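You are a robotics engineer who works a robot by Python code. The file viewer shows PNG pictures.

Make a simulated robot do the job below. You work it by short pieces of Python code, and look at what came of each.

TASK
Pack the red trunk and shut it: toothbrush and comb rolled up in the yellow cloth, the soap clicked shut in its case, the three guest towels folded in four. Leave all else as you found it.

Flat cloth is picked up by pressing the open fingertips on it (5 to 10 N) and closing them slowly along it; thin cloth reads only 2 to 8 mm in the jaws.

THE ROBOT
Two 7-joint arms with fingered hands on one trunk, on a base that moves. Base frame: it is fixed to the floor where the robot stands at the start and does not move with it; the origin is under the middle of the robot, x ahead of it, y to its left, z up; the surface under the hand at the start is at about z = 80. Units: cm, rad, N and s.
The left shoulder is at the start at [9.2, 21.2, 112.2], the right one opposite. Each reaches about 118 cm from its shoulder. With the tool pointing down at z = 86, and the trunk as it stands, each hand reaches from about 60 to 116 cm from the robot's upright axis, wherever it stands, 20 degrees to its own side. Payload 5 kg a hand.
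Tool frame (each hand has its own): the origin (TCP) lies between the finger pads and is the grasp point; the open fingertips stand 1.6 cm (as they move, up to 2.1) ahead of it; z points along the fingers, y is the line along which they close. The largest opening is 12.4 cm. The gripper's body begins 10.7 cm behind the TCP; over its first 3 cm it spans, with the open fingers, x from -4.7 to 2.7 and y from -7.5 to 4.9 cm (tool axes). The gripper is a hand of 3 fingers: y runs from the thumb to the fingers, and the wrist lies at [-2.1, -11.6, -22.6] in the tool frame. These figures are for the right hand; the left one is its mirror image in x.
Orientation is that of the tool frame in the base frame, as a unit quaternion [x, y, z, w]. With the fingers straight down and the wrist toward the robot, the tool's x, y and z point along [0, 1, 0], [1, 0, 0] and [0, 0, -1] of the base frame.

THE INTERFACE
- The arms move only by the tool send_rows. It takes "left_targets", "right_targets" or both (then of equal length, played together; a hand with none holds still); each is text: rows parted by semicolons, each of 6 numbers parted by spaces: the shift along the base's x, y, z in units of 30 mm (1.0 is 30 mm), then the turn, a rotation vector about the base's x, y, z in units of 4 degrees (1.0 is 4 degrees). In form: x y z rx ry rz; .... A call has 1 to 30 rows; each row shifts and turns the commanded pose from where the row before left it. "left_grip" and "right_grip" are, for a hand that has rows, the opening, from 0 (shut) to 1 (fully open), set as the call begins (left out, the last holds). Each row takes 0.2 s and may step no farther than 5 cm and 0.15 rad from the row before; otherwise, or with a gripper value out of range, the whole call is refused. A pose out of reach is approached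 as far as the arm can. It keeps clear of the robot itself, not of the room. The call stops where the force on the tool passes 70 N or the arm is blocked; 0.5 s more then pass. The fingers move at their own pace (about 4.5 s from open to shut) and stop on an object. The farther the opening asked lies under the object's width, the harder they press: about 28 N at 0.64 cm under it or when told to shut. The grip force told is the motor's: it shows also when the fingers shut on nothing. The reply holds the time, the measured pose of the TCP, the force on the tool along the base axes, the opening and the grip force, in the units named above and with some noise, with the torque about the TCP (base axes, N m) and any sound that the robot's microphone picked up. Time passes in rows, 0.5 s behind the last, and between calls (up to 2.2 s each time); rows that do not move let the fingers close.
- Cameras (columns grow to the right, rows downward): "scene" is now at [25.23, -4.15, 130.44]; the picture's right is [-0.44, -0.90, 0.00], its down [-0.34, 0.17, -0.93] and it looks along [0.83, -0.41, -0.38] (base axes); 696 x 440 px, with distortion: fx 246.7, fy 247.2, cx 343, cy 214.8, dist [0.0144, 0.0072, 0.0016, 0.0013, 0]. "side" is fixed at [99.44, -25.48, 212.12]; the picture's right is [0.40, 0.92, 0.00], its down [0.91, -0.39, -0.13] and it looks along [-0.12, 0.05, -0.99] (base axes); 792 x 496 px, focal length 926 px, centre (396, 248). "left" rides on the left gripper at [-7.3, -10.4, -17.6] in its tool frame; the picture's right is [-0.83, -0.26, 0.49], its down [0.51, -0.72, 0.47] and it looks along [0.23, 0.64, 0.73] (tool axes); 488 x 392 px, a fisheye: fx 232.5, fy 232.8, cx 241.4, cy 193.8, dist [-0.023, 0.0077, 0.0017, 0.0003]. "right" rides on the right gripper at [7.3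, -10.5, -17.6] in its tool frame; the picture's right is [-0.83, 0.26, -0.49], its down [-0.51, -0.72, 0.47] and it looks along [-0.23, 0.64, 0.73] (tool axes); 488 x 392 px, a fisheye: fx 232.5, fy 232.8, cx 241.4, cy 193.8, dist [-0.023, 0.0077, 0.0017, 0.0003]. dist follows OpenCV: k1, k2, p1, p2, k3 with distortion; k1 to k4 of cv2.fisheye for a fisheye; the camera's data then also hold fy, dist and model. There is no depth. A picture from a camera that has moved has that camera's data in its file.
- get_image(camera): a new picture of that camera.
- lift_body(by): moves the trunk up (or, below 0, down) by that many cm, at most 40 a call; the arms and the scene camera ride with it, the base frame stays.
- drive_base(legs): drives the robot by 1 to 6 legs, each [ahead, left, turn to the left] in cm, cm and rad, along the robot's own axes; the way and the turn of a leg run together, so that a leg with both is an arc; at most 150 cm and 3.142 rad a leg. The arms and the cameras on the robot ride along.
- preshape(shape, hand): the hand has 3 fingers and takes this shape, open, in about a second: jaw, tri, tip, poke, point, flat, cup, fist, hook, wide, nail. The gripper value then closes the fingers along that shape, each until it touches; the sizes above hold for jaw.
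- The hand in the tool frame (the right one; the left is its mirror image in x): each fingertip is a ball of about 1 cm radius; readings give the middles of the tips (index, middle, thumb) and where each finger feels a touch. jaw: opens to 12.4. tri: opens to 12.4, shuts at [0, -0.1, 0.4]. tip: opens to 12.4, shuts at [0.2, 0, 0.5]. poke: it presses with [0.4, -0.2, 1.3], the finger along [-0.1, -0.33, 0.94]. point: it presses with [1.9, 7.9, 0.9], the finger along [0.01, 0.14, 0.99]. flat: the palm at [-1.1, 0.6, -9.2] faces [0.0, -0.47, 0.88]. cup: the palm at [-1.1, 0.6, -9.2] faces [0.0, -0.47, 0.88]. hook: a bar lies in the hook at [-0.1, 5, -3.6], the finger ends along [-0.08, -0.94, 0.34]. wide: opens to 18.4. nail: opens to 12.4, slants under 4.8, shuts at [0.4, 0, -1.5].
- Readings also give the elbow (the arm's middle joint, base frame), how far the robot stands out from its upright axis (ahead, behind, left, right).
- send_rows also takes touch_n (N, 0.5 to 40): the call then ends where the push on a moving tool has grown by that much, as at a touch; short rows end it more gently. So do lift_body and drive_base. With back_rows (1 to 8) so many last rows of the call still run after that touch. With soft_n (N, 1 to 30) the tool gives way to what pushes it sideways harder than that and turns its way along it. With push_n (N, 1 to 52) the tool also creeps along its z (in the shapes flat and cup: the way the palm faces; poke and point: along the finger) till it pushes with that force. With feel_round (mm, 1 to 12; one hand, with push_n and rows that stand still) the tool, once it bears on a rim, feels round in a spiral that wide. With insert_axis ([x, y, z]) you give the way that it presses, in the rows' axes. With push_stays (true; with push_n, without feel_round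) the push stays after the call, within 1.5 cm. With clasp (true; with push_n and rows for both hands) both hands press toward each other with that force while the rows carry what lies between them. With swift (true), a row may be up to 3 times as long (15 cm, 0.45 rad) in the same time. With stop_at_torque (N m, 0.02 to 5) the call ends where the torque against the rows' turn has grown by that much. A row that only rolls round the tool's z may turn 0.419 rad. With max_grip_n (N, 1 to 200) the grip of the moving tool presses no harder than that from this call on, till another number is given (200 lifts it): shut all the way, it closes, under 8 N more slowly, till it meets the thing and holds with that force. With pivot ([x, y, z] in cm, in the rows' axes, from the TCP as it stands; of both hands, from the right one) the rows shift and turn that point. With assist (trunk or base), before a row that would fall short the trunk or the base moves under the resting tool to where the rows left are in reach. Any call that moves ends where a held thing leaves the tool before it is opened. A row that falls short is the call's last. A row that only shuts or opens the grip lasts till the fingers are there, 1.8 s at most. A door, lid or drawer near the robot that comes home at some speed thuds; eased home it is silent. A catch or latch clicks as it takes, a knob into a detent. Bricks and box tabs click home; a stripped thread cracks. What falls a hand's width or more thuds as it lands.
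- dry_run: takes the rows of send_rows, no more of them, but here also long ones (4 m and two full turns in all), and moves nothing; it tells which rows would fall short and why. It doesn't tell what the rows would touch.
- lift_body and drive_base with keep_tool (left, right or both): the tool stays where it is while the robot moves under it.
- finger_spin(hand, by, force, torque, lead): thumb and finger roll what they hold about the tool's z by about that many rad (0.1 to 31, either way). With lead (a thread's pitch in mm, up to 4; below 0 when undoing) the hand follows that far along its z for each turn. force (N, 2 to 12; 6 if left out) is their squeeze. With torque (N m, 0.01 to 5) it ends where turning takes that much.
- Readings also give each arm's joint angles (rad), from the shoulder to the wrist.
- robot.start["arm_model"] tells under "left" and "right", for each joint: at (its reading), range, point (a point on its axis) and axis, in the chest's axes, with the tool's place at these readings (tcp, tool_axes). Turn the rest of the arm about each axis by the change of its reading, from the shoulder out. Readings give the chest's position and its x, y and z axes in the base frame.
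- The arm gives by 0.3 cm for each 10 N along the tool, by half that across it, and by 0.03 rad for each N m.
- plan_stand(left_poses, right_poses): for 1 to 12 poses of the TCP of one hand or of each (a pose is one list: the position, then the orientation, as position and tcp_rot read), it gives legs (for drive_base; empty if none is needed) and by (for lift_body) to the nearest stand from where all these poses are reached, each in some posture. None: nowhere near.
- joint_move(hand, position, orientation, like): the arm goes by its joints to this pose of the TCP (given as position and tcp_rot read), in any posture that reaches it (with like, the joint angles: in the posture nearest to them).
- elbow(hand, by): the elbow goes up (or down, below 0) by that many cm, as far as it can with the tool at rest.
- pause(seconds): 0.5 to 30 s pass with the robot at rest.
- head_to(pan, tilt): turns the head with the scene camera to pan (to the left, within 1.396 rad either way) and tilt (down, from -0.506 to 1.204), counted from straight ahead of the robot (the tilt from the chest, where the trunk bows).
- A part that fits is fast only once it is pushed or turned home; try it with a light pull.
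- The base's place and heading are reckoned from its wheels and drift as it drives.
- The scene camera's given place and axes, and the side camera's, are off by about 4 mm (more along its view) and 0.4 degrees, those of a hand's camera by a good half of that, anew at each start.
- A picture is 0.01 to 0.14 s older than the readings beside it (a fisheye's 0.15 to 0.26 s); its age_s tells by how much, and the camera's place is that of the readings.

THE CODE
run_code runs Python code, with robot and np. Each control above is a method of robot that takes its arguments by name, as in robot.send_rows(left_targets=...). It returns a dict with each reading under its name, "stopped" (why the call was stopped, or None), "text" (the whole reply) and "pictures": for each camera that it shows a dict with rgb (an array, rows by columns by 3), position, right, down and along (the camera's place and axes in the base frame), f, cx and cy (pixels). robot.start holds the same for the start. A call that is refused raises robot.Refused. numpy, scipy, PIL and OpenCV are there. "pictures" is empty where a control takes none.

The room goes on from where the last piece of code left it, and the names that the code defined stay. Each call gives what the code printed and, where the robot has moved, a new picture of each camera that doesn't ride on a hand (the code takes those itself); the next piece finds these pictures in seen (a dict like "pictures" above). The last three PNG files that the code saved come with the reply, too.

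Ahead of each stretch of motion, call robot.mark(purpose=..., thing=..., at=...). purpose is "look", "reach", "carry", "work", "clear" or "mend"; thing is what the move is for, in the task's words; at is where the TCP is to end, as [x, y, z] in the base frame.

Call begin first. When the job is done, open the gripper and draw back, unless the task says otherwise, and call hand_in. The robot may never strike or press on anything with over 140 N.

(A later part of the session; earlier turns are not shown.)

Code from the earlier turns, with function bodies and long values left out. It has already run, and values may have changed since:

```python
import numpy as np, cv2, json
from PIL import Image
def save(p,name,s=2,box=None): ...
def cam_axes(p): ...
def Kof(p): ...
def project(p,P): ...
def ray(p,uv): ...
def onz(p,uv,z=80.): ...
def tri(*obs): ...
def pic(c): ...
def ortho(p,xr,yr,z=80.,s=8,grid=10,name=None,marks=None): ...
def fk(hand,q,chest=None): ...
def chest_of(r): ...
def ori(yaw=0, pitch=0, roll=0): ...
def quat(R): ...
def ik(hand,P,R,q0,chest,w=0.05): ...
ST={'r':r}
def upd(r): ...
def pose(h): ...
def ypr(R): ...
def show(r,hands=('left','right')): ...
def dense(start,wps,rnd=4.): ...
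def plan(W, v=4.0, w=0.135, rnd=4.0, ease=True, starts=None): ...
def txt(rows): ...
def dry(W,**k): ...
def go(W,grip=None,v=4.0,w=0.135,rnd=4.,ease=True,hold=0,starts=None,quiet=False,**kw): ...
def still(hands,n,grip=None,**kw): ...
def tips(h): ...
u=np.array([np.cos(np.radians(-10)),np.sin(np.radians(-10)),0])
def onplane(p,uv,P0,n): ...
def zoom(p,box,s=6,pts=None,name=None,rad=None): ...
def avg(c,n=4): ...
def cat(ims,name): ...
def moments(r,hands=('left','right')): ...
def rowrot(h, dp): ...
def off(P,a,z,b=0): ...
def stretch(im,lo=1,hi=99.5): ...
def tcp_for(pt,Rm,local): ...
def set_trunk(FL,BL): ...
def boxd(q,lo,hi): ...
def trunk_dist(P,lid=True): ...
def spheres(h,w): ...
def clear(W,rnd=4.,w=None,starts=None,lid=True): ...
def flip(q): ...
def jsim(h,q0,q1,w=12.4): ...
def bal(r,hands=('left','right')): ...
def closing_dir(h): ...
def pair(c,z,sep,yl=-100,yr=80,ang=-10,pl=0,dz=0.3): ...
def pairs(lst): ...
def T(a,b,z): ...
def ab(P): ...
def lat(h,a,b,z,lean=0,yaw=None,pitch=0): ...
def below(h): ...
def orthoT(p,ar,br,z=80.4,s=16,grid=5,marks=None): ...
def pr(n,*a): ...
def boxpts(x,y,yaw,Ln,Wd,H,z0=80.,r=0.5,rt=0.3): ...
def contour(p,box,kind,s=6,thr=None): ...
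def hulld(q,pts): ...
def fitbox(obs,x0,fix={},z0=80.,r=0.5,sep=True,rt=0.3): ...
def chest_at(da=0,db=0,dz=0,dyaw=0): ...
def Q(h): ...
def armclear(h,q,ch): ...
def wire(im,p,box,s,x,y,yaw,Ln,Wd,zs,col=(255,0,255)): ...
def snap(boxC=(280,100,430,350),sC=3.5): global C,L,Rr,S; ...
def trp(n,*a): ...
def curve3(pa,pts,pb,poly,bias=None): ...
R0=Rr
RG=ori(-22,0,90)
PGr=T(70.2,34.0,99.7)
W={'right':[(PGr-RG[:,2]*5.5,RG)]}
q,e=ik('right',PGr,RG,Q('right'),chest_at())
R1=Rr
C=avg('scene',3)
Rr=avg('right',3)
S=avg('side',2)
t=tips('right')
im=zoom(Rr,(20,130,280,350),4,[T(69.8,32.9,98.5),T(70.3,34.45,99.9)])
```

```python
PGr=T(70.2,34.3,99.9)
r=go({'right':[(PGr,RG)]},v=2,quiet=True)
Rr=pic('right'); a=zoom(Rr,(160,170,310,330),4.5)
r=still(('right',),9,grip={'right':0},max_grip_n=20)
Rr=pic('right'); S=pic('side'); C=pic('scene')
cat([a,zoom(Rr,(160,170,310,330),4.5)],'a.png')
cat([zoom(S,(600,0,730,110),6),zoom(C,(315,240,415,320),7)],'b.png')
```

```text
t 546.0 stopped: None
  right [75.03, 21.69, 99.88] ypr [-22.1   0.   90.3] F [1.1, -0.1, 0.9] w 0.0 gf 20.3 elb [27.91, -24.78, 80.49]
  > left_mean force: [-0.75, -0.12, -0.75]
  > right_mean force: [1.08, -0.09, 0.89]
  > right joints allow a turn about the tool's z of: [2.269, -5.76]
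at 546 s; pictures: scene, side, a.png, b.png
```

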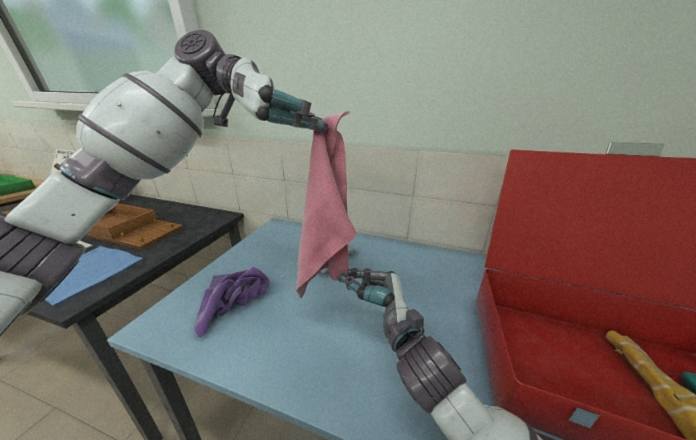

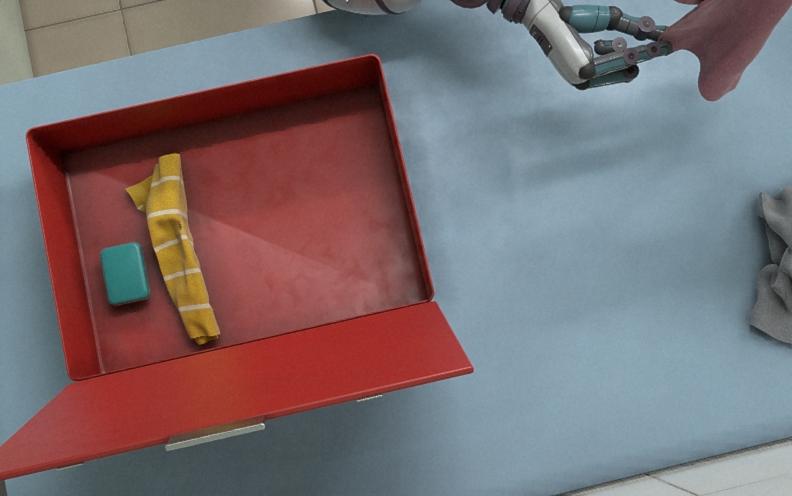

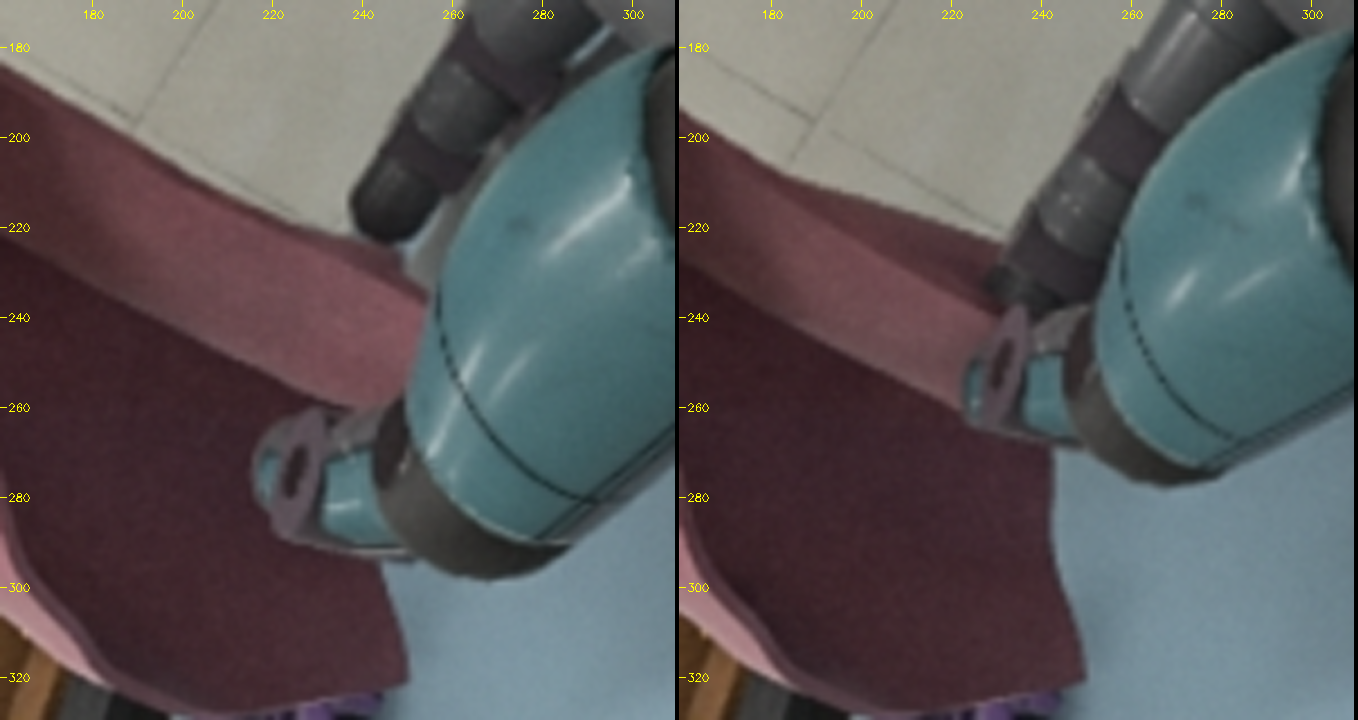

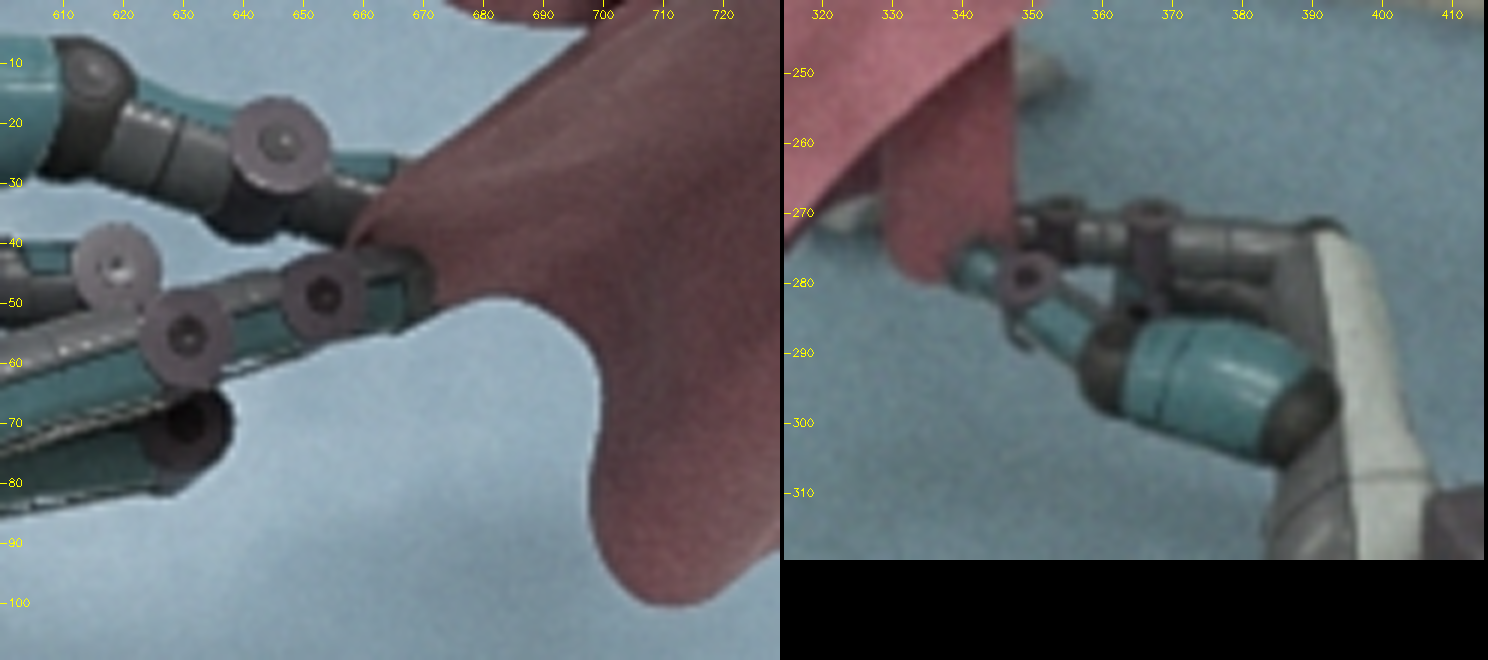

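```python
def pairpose(mid,sep,th,Rl,Rr_):
    d=T(0,np.sin(np.radians(th)),np.cos(np.radians(th)))*sep/2
    return (mid+d,Rl),(mid-d,Rr_)
def armpath(W,rnd=4.,n=12):
    out={}
    for h in W:
        p,Rs=dense(pose(h),W[h],rnd); q=Q(h); ch=chest_at(); worst=(99,)
        for i in np.linspace(0,len(p)-1,n*2).astype(int):
            q,e=ik(h,p[i],Rs[i].as_matrix(),q,ch); _,_,pts,_=fk(h,q,ch)
            X=pts[3]+np.linspace(0,1,12)[:,None]*(pts[5]-pts[3]); da=np.maximum(48.3-X@u,0); dz=np.maximum(X[:,2]-80,0)
            d=min((np.hypot(da,dz)-7).min(),(trunk_dist(X)-7).min())
            if d<worst[0]: worst=(round(float(d),1),round(i/100,1),round(float(e),1))
        out[h]=worst+(pts[3].round(0).tolist(),q.round(1).tolist())
    return out
lst=[pairpose(T(69,36,118),34.2,30,ori(-115,0,45),ori(-16,0,68)),pairpose(T(66,34,117),34,60,ori(-45,0,18),ori(-12,0,38)),pairpose(T(63,33,114),34.3,90,ori(22,0,0),ori(-10,0,10))]
W=pairs(lst); print(clear(W,w=0)); print(armpath(W)); rr_=dry(W)
```

```text
{'left': (34.9, 9, 3.0), 'right': (10.0, 13, 0.32)}
{'left': (30.5, np.float64(0.0), 0.0, [42.0, 74.0, 122.0], [2.1, 1.2, -1.2, 2.2, 1.1, -1.9, 1.4]), 'right': (3.5, np.float64(0.0), 0.0, [44.0, -39.0, 119.0], [2.0, 0.7, -1.1, 2.2, 1.1, -1.8, 1.5])}
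27 rows: every row is in reach
left fingertips at the last pose, as now bent (base frame): [[71.3, 38.2, 113.5], [70.0, 39.4, 121.1], [69.3, 37.6, 113.6]]
right fingertips at the last pose, as now bent (base frame): [[65.4, 5.0, 113.5], [64.1, 2.3, 120.7], [63.4, 4.9, 113.5]]
at 547 s; pictures: scene, side
```

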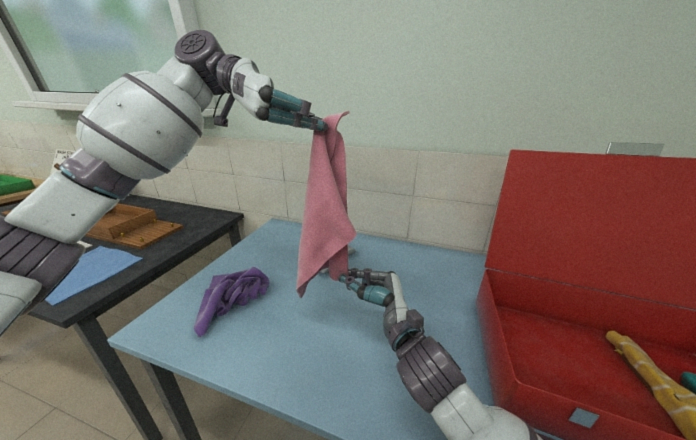

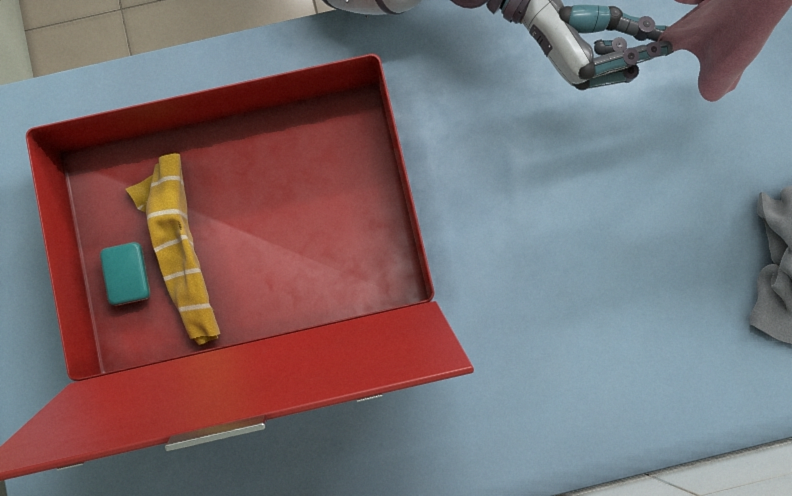

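```python
robot.mark(purpose='work',thing='pink towel',at=list(T(63,50,114)))
r=go(W,v=3,w=0.135,hold=2)
snap((170,130,480,400),3)
```

```text
t 553.4 stopped: None
  left [70.75, 38.42, 114.0] ypr [21.9  0.3  0.5] F [-0.9, -0.8, -0.3] w 0.0 gf 19.5 elb [42.33, 74.4, 122.69]
  right [64.83, 4.58, 113.96] ypr [-10.4   0.1   9.8] F [0.1, 0.8, -0.8] w 0.0 gf 19.8 elb [43.6, -39.61, 120.0]
  > left_mean force: [-0.72, -0.77, -0.56]
  > right_mean force: [-0.01, 0.53, -0.75]
  > left joints allow a turn about the tool's z of: [4.189, -1.745]
  > right joints allow a turn about the tool's z of: [1.92, -4.363]
at 554 s; pictures: scene, side, b.png, a.png
```

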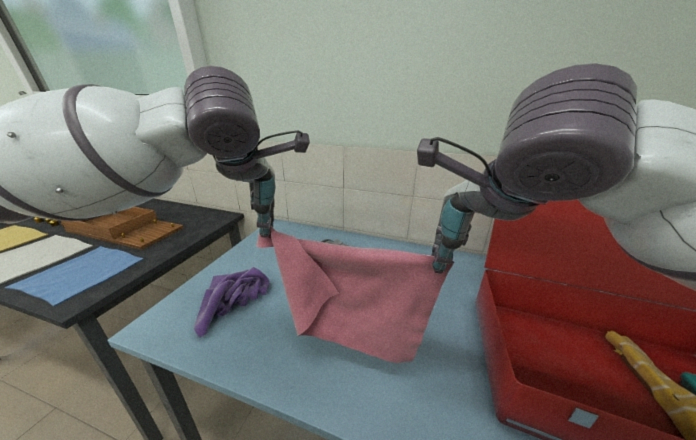

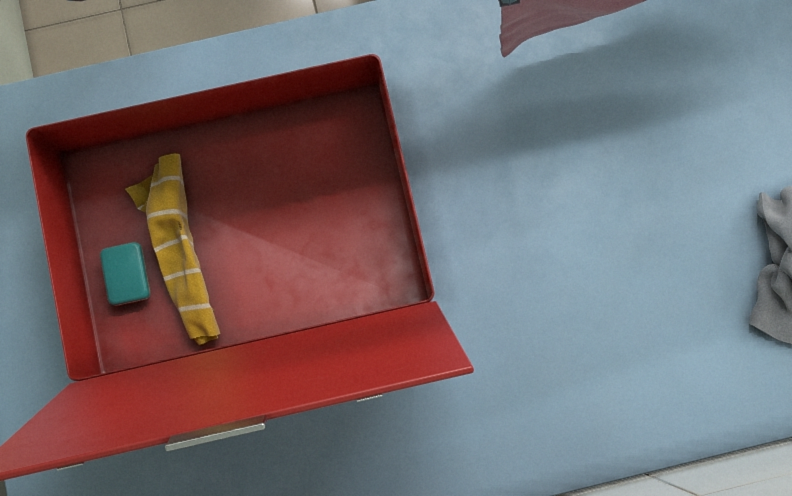

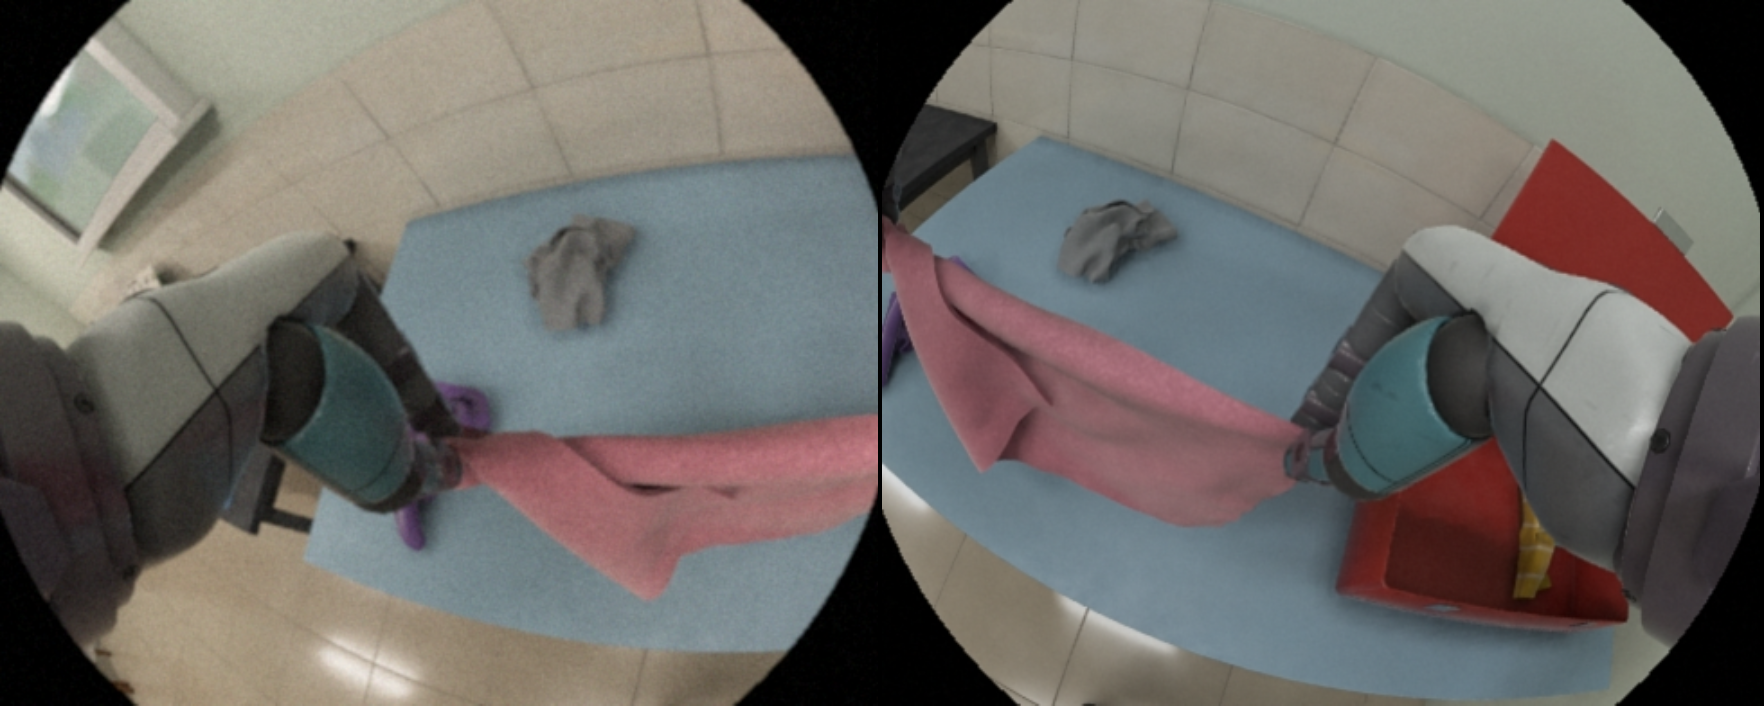

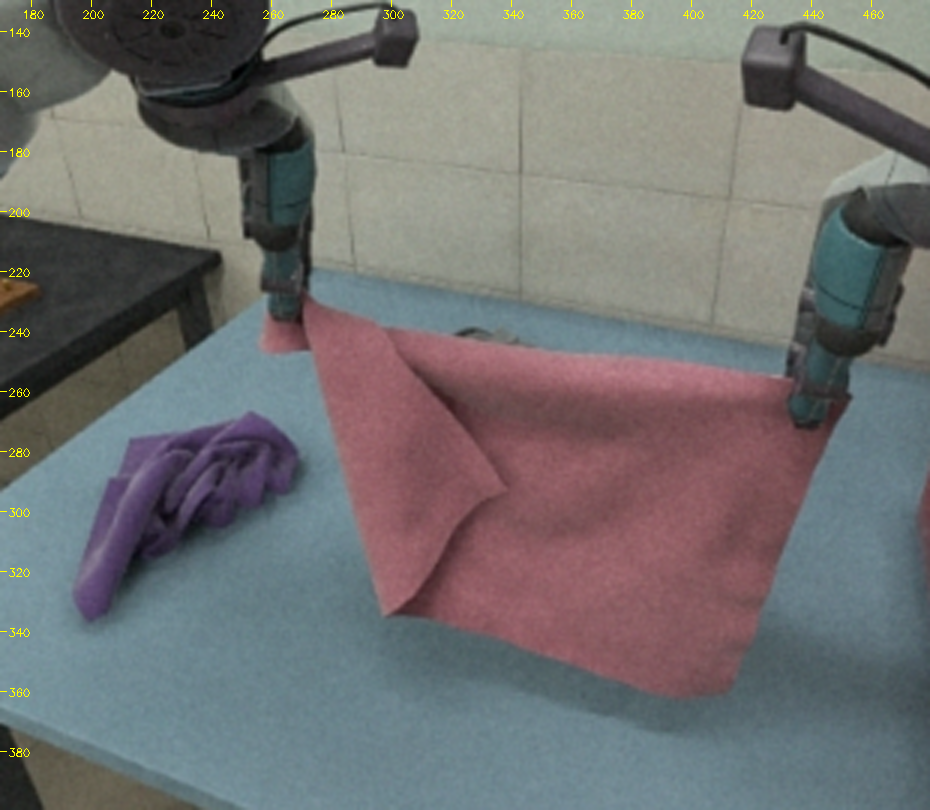

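```python
W={'left':[(T(64,49,110),ori(5,0,-30)),(T(66,39,108.5),ori(-10,0,-65))],
   'right':[(T(64,19,126),ori(-10,5,-5)),(T(66,27,140),ori(-10,10,-25))]}
print(clear(W,w=0)); print(armpath(W)); rr_=dry(W)
```

```text
{'left': (28.2, 9, 2.0), 'right': (23.9, 1, 0.0)}
{'left': (29.1, np.float64(2.0), 0.0, [32.0, 80.0, 117.0], [1.7, 1.4, -1.2, 2.1, 2.1, -0.4, 0.7]), 'right': (22.1, np.float64(0.0), 0.0, [45.0, -17.0, 151.0], [2.8, 0.2, -1.5, 1.6, 1.3, -2.0, 1.2])}
12 rows: every row is in reach
left fingertips at the last pose, as now bent (base frame): [[71.9, 26.4, 108.7], [72.7, 33.8, 110.4], [70.1, 27.0, 108.1]]
right fingertips at the last pose, as now bent (base frame): [[70.2, 15.2, 139.4], [68.5, 17.3, 146.8], [68.3, 15.2, 139.3]]
at 554 s; pictures: scene, side
```

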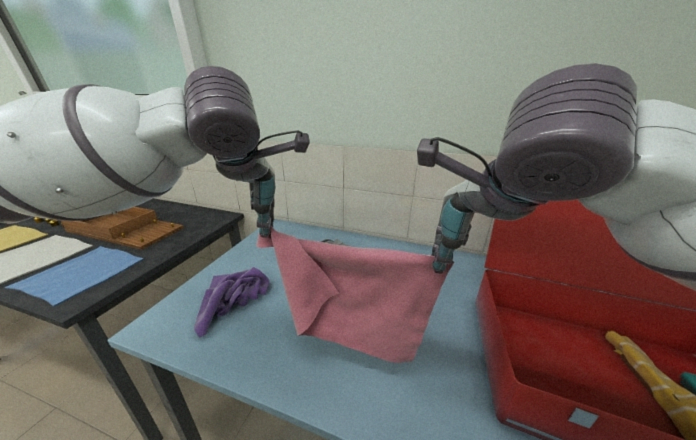

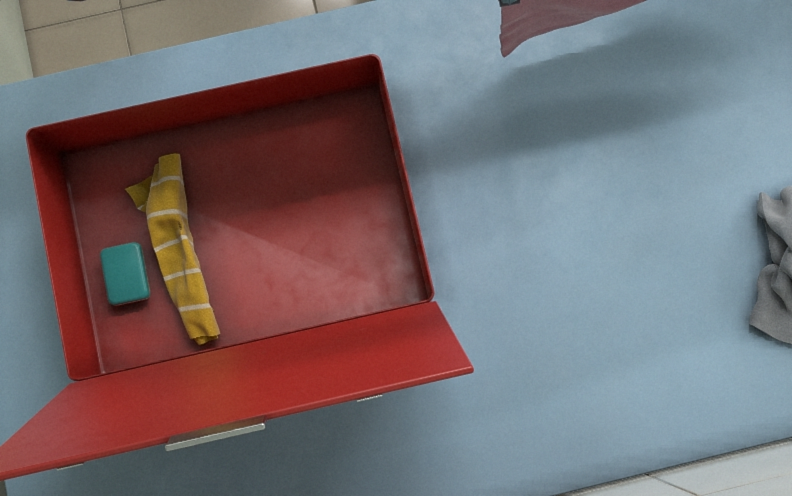

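```python
robot.mark(purpose='mend',thing='pink towel',at=list(T(68,39,108.5)))
W={'left':[(T(65,49,110),ori(5,0,-30)),(T(68,39,108.5),ori(-10,0,-65))],
   'right':[(T(65,19,126),ori(-10,15,-3)),(T(68,27,140),ori(-10,30,-18))]}
r=go(W,v=3,quiet=True)
r=still(('left',),3,grip={'left':4.5})
r=go({'left':[(T(68,47,106),ori(-10,0,-80))]},v=2.5,hold=3)
snap((250,90,450,340),3.5)
```

```text
t 558.0 stopped: None
  left [73.79, 26.61, 108.57] ypr [ -9.9   0.  -65.5] F [-0.9, -0.3, -0.1] w 4.55 gf 0.0 elb [33.2, 79.42, 116.1]
  > left_mean force: [-0.69, -0.3, -0.1]
  > right_mean force: [0.5, 2.01, -0.43]
  > left joints allow a turn about the tool's z of: [0.0, -2.967]
t 559.8 stopped: None
  left [75.1, 34.48, 106.01] ypr [-10.1  -0.2 -79.7] F [-0.9, -0.1, 0.1] w 4.55 gf 0.0 elb [29.49, 80.51, 113.8]
  > left_mean force: [-0.91, 0.01, 0.07]
  > right_mean force: [0.45, 1.98, -0.31]
  > left joints allow a turn about the tool's z of: [3.142, -2.967]
at 560 s; pictures: scene, side, b.png, a.png
```

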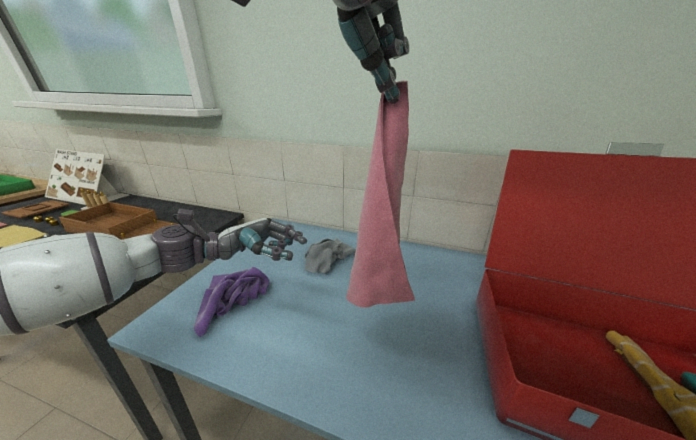

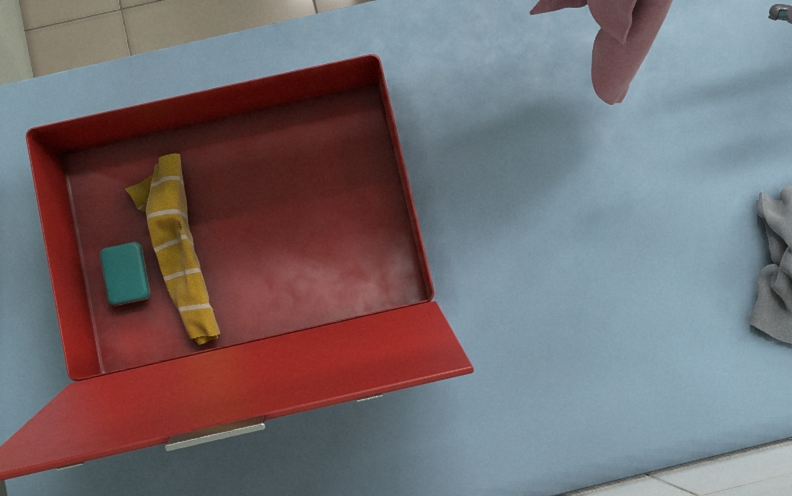

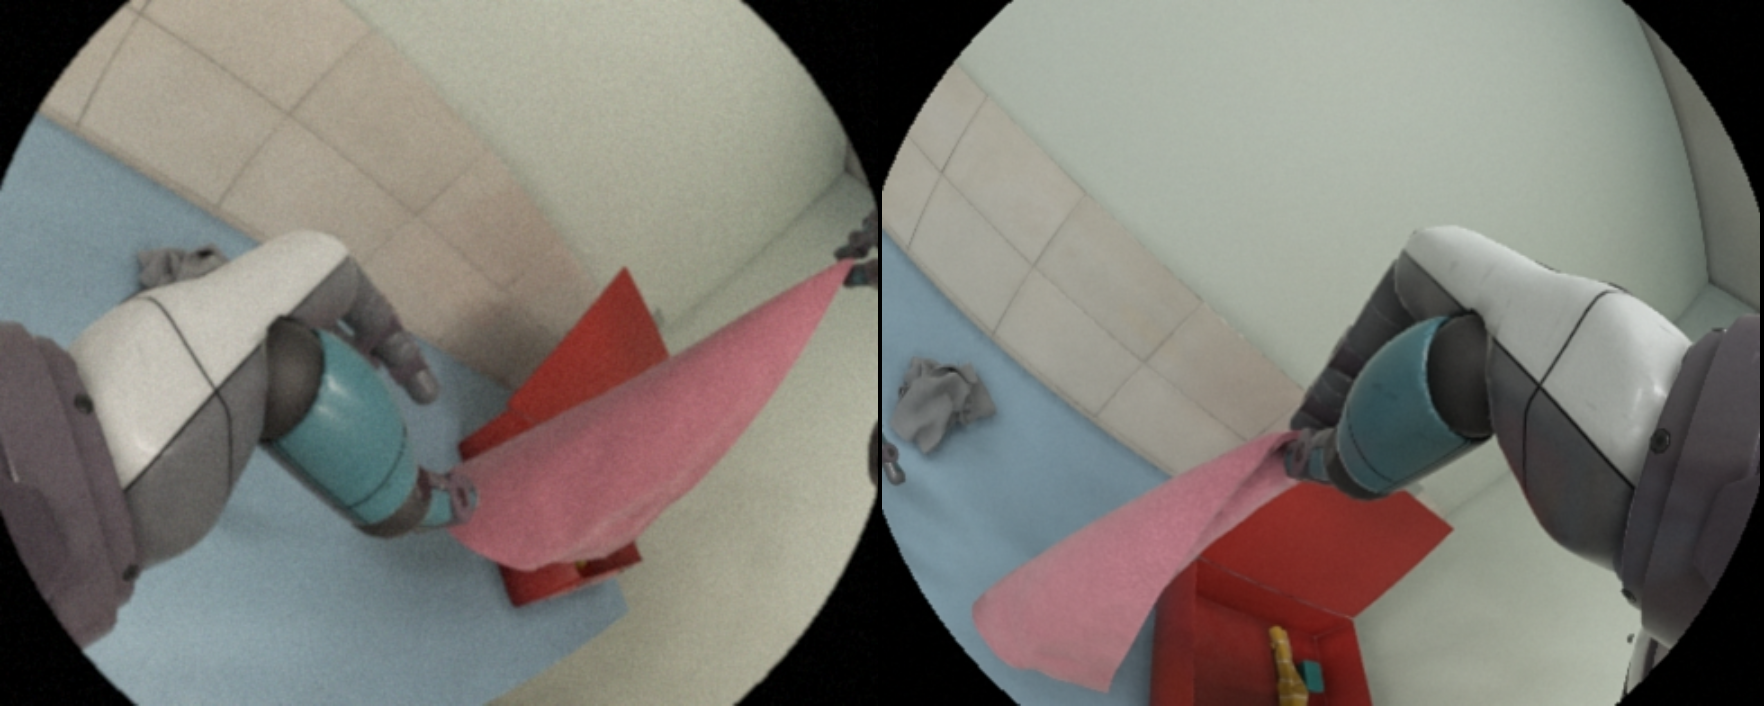

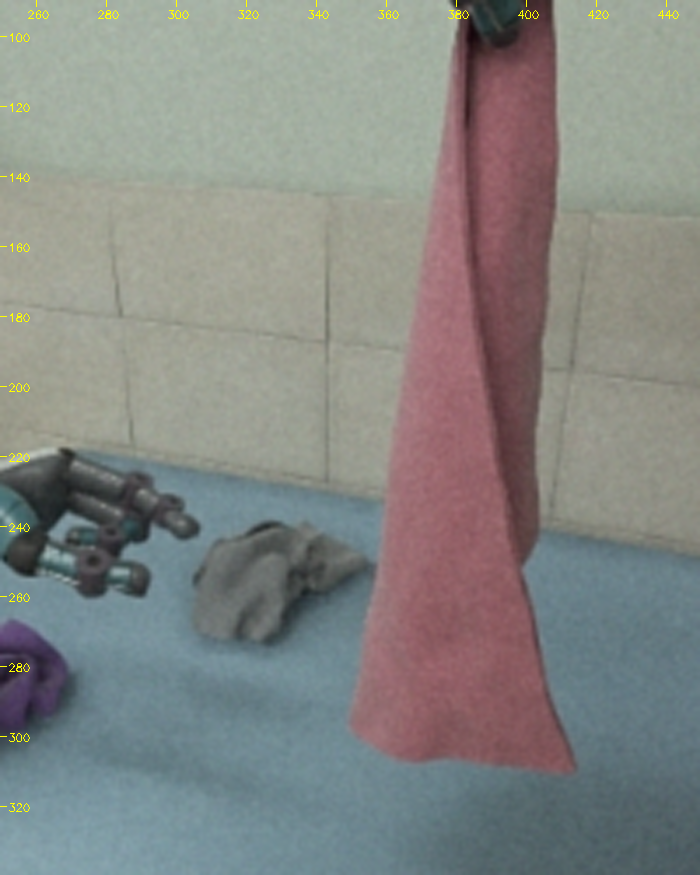

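```python
S=avg('side',2); C=avg('scene',2); Rr=avg('right',2); L=avg('left',2)
cat([zoom(C,(335,230,430,325),6),zoom(S,(515,0,690,115),5)],'a.png'); zoom(Rr,(40,290,180,392),6,name='b.png')
print(ST['r']["right joints allow a turn about the tool's z of"] if "right joints allow a turn about the tool's z of" in ST['r'] else '',Q('right'))
for yaw,pit,roll in ((-100,0,0),(-100,0,20),(-120,0,20),(-120,20,20),(-130,0,35),(-100,-20,10)):
  for a,b,z in ((76,30,137),(76,15,137),(85,25,137)):
    W={'right':[(T(a,b,z),ori(yaw,pit,roll))]}
    o=plan(W); t=robot.dry_run(right_targets=txt(o['right']))['text'].split('\n')[0]; print(yaw,pit,roll,a,b,t[:150])
```

```text
[ 2.728  0.255 -1.499  1.833  1.035 -1.916  1.365]
-100 0 0 76 30 right hand would fall short: row 12, 14 (row 12: joint 1, 6 at its end (1 is at the shoulder); short by 0.2 cm and 0.07 rad; the last pose is in reach
-100 0 0 76 15 right hand would fall short: row 11, 13 (row 11: joint 1, 6 at its end (1 is at the shoulder); short by 0.5 cm and 0.07 rad; the last pose is in reach
-100 0 0 85 25 right hand would fall short: row 13, 14 (row 13: joint 3, 6 at its end (1 is at the shoulder); short by 0.7 cm and 0.052 rad; the last pose is in reac
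-100 0 20 76 30 every row is in reach
-100 0 20 76 15 every row is in reach
-100 0 20 85 25 every row is in reach
-120 0 20 76 30 right hand would fall short: row 10, 11, 12, 13, 15 (row 10: joint 1, 6 at its end (1 is at the shoulder); short by 0.4 cm and 0.14 rad; the last pose
-120 0 20 76 15 right hand would fall short: row 9, 10, 11, 12, 13, 15 (row 9: joint 1, 6 at its end (1 is at the shoulder); short by 0.7 cm and 0.105 rad; the last p
-120 0 20 85 25 right hand would fall short: row 16 (row 16: joint 3, 6 at its end (1 is at the shoulder); short by 0.4 cm and 0.035 rad; the last pose is in reach wi
-120 20 20 76 30 right hand would fall short: row 7, 8, 9, 10, 11, 12, 13, 14 (row 7: joint 1, 6 at its end (1 is at the shoulder); short by 0.4 cm and 0.105 rad; no c
-120 20 20 76 15 right hand would fall short: row 7, 8, 9, 10, 11, 12, 13, 14 (row 7: joint 1, 6 at its end (1 is at the shoulder); short by 1.0 cm and 0.14 rad; the l
-120 20 20 85 25 right hand would fall short: row 12, 13, 14, 15 (row 12: the arm would meet the robot's body; short by 0.6 cm and 0.052 rad; no clear posture reaches 
-130 0 35 76 30 right hand would fall short: row 8, 9, 10, 11, 12, 13, 14, 15, 16 (row 8: joint 1, 6 at its end (1 is at the shoulder); short by 0.1 cm and 0.052 rad;
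-130 0 35 76 15 right hand would fall short: row 8, 9, 10, 11, 12, 13, 14, 15, 16 (row 8: joint 1, 6 at its end (1 is at the shoulder); short by 0.4 cm and 0.07 rad; 
-130 0 35 85 25 every row is in reach
-100 -20 10 76 30 every row is in reach
-100 -20 10 76 15 every row is in reach
-100 -20 10 85 25 every row is in reach
at 564 s; pictures: scene, side, a.png, b.png
```

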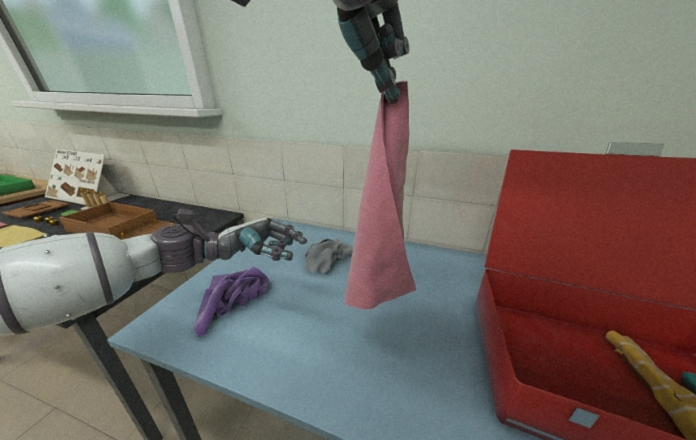

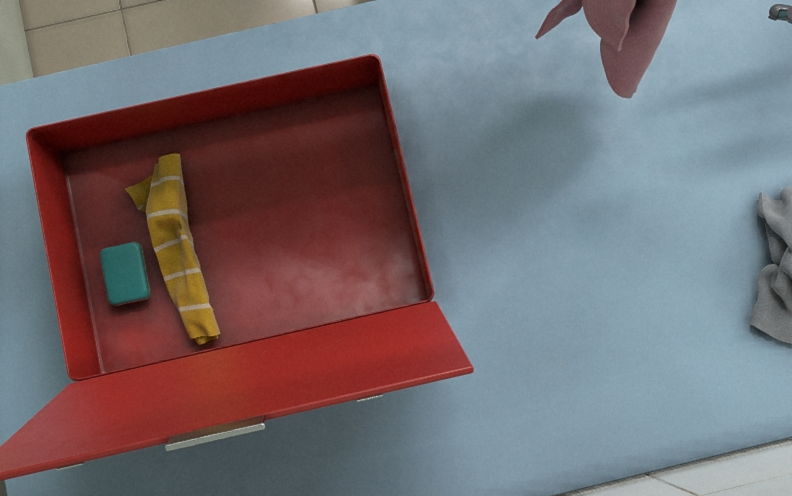

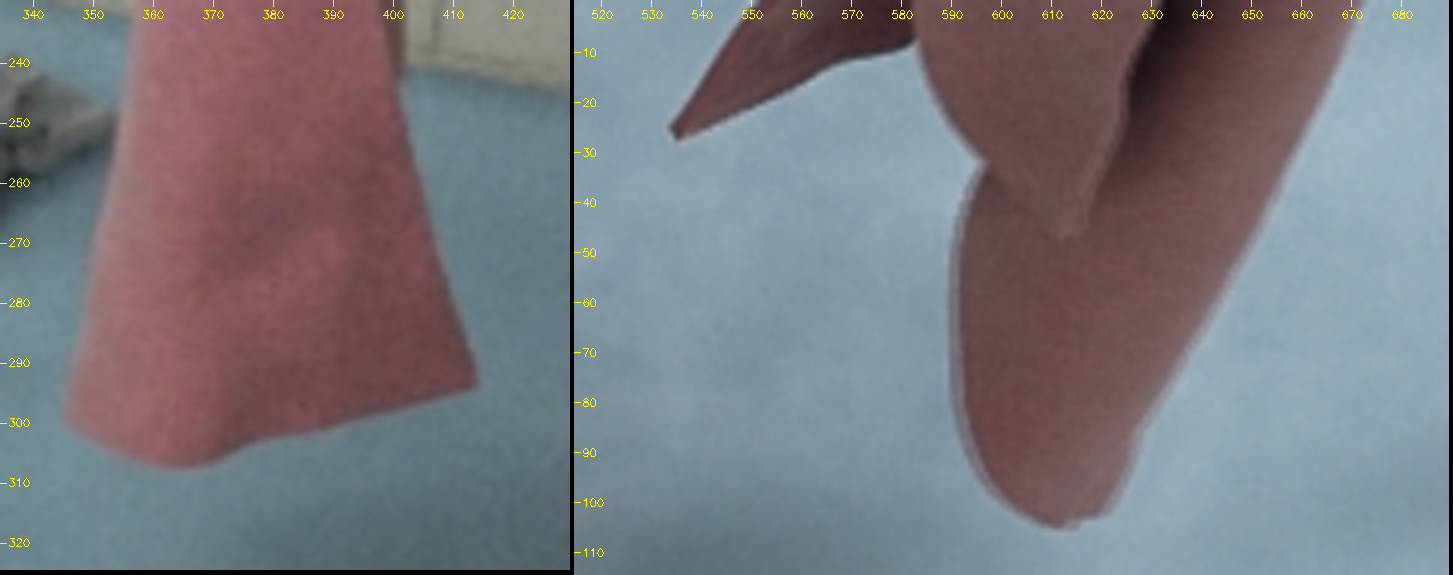

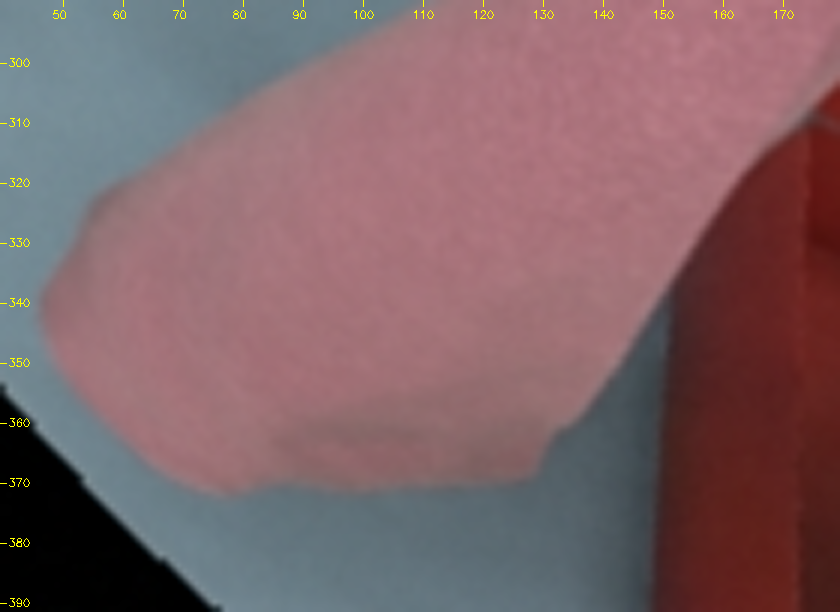

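```python
W={'right':[(T(78,26,139),ori(-70,15,8)),(T(85,26,139),ori(-130,0,35))],'left':[(T(66,47,105),ori(20,0,-85)),(T(64,40,103),ori(60,0,-88))]}
print(armpath(W)); rr_=dry(W)
for yaw in (60,80):
    q,e=ik('left',T(78,28,101),ori(yaw,0,-90),Q('left'),chest_at()); print(q.round(2),round(e,2),armclear('left',q,chest_at()))
```

```text
{'right': (50.1, np.float64(0.2), 0.0, [44.0, 8.0, 150.0], [2.9, -0.4, -2.5, 0.7, 2.1, -2.0, 2.8]), 'left': (16.3, np.float64(2.0), 0.3, [33.0, 72.0, 96.0], [0.9, 1.0, -0.9, 2.5, 2.5, 1.5, -0.2])}
18 rows: right hand would fall short: row 17 (row 17: joint 2, 3, 6 at its end (1 is at the shoulder); short by 0.3 cm and 0.035 rad; the last pose is in reach with the trunk moved by 5.0 cm; with assist the robot looks for a place from which the rows are in reach)
left fingertips at the last pose, as now bent (base frame): [[72.0, 30.9, 103.0], [64.8, 30.8, 102.0], [68.6, 25.2, 103.0]]
right fingertips at the last pose, as now bent (base frame): [[88.5, 10.1, 138.8], [84.6, 14.3, 144.2], [89.4, 11.7, 138.6]]
[ 0.98  0.5  -0.81  2.12  2.43  1.34 -0.44] 0.0 ([np.float64(57.6), np.float64(4.7)], array([39., 53., 83.]))
[ 0.94  0.22 -0.74  2.    2.1   1.56 -0.54] 0.0 ([np.float64(49.0), np.float64(0.9)], array([37., 40., 79.]))
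at 567 s; pictures: scene, side
```

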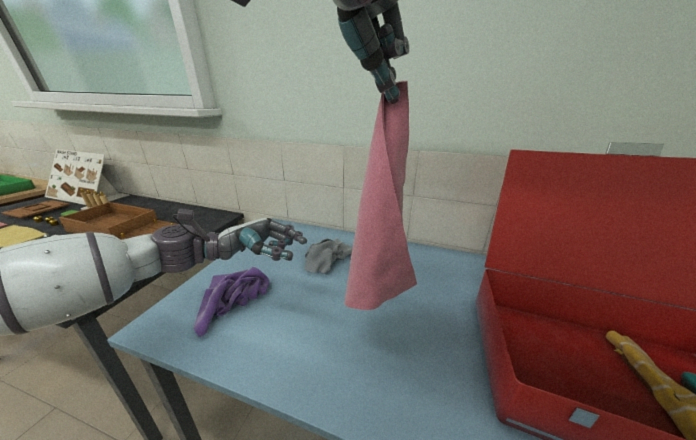

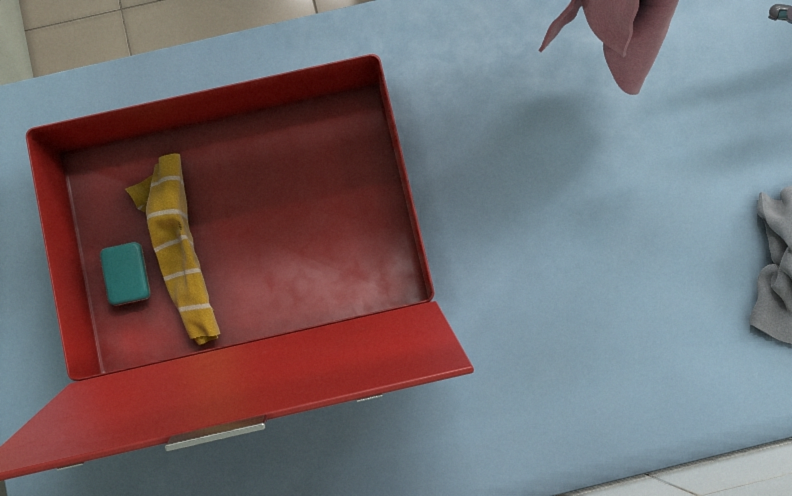

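```python
for yaw,roll in ((150,-60),(170,-60),(160,-75)):
    W={'right':[(T(72,27,140),ori(75,10,-40)),(T(74,28,141),ori(yaw,0,roll))]}
    print(armpath(W)); rr_=dry(W)
for yaw in (10,35):
    q,e=ik('left',T(69,33,102),ori(yaw,0,-90),Q('left'),chest_at()); print(q.round(2),round(e,2),armclear('left',q,chest_at()))
```

```text
{'right': (25.9, np.float64(1.9), 0.0, [52.0, -28.0, 125.0], [2.1, 0.4, -0.9, 1.3, 2.3, -1.5, -1.9])}
23 rows: every row is in reach
right fingertips at the last pose, as now bent (base frame): [[77.5, 15.1, 140.4], [75.2, 9.7, 145.6], [79.2, 14.4, 140.8]]
{'right': (25.4, np.float64(1.7), 0.0, [54.0, -21.0, 127.0], [2.2, 0.2, -0.8, 1.0, 2.4, -1.8, -2.2])}
25 rows: every row is in reach
right fingertips at the last pose, as now bent (base frame): [[77.4, 15.0, 140.4], [77.1, 9.2, 145.5], [79.2, 14.9, 140.7]]
{'right': (20.0, np.float64(1.9), 0.0, [53.0, -26.0, 120.0], [2.0, 0.3, -0.7, 1.3, 2.4, -1.5, -2.2])}
24 rows: every row is in reach
right fingertips at the last pose, as now bent (base frame): [[77.5, 15.2, 140.5], [75.8, 8.5, 144.0], [79.2, 14.7, 140.9]]
[ 0.91  1.14 -0.72  2.19  2.7   0.24 -0.05] 0.0 ([np.float64(63.4), np.float64(12.9)], array([ 31.,  76., 101.]))
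[ 0.93  1.02 -0.83  2.35  2.64  0.9  -0.15] 0.0 ([np.float64(63.4), np.float64(12.6)], array([33., 73., 97.]))
at 568 s; pictures: scene, side
```

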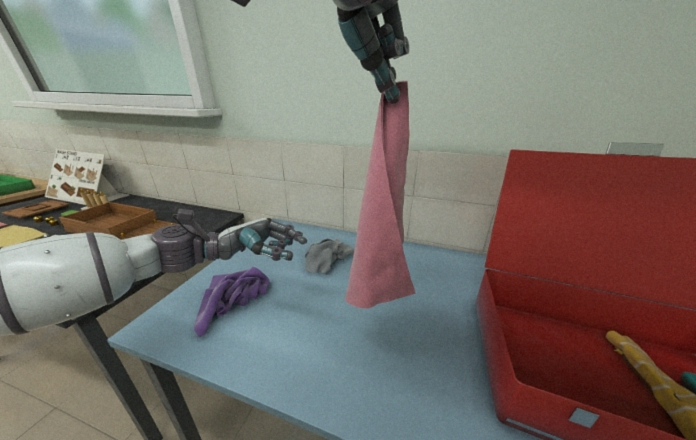

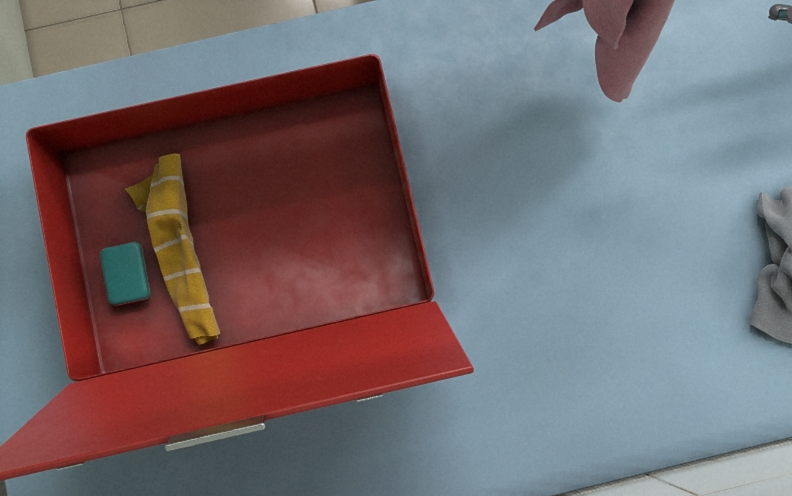

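```python
W={'right':[(T(72,26,140),ori(75,10,-40)),(T(73,26,141),ori(160,0,-60))],'left':[(T(67.5,48,104.5),ori(-5,0,-85)),(T(67,48,103),ori(0,0,-88))]}
r=go(W,v=3,w=0.125,hold=2)
r=upd(robot.pause(seconds=5))
snap((250,90,450,340),3.5)
```

```text
t 573.3 stopped: None
  right [76.41, 12.97, 141.06] ypr [160.   -0.2 -60.6] F [-0.1, 0.1, -0.7] w 0.0 gf 20.3 elb [52.38, -26.21, 125.21]
  left [74.24, 35.6, 102.92] ypr [ -0.1   0.2 -87.9] F [-0.8, 0.0, -0.2] w 4.55 gf 0.1 elb [23.01, 77.81, 99.9]
  > left_mean force: [-0.71, -0.17, -0.06]
  > right_mean force: [0.1, -0.31, -0.73]
  > left joints allow a turn about the tool's z of: [3.316, -2.967]
  > right joints allow a turn about the tool's z of: [2.269, -1.222]
at 579 s; pictures: scene, side, b.png, a.png
```

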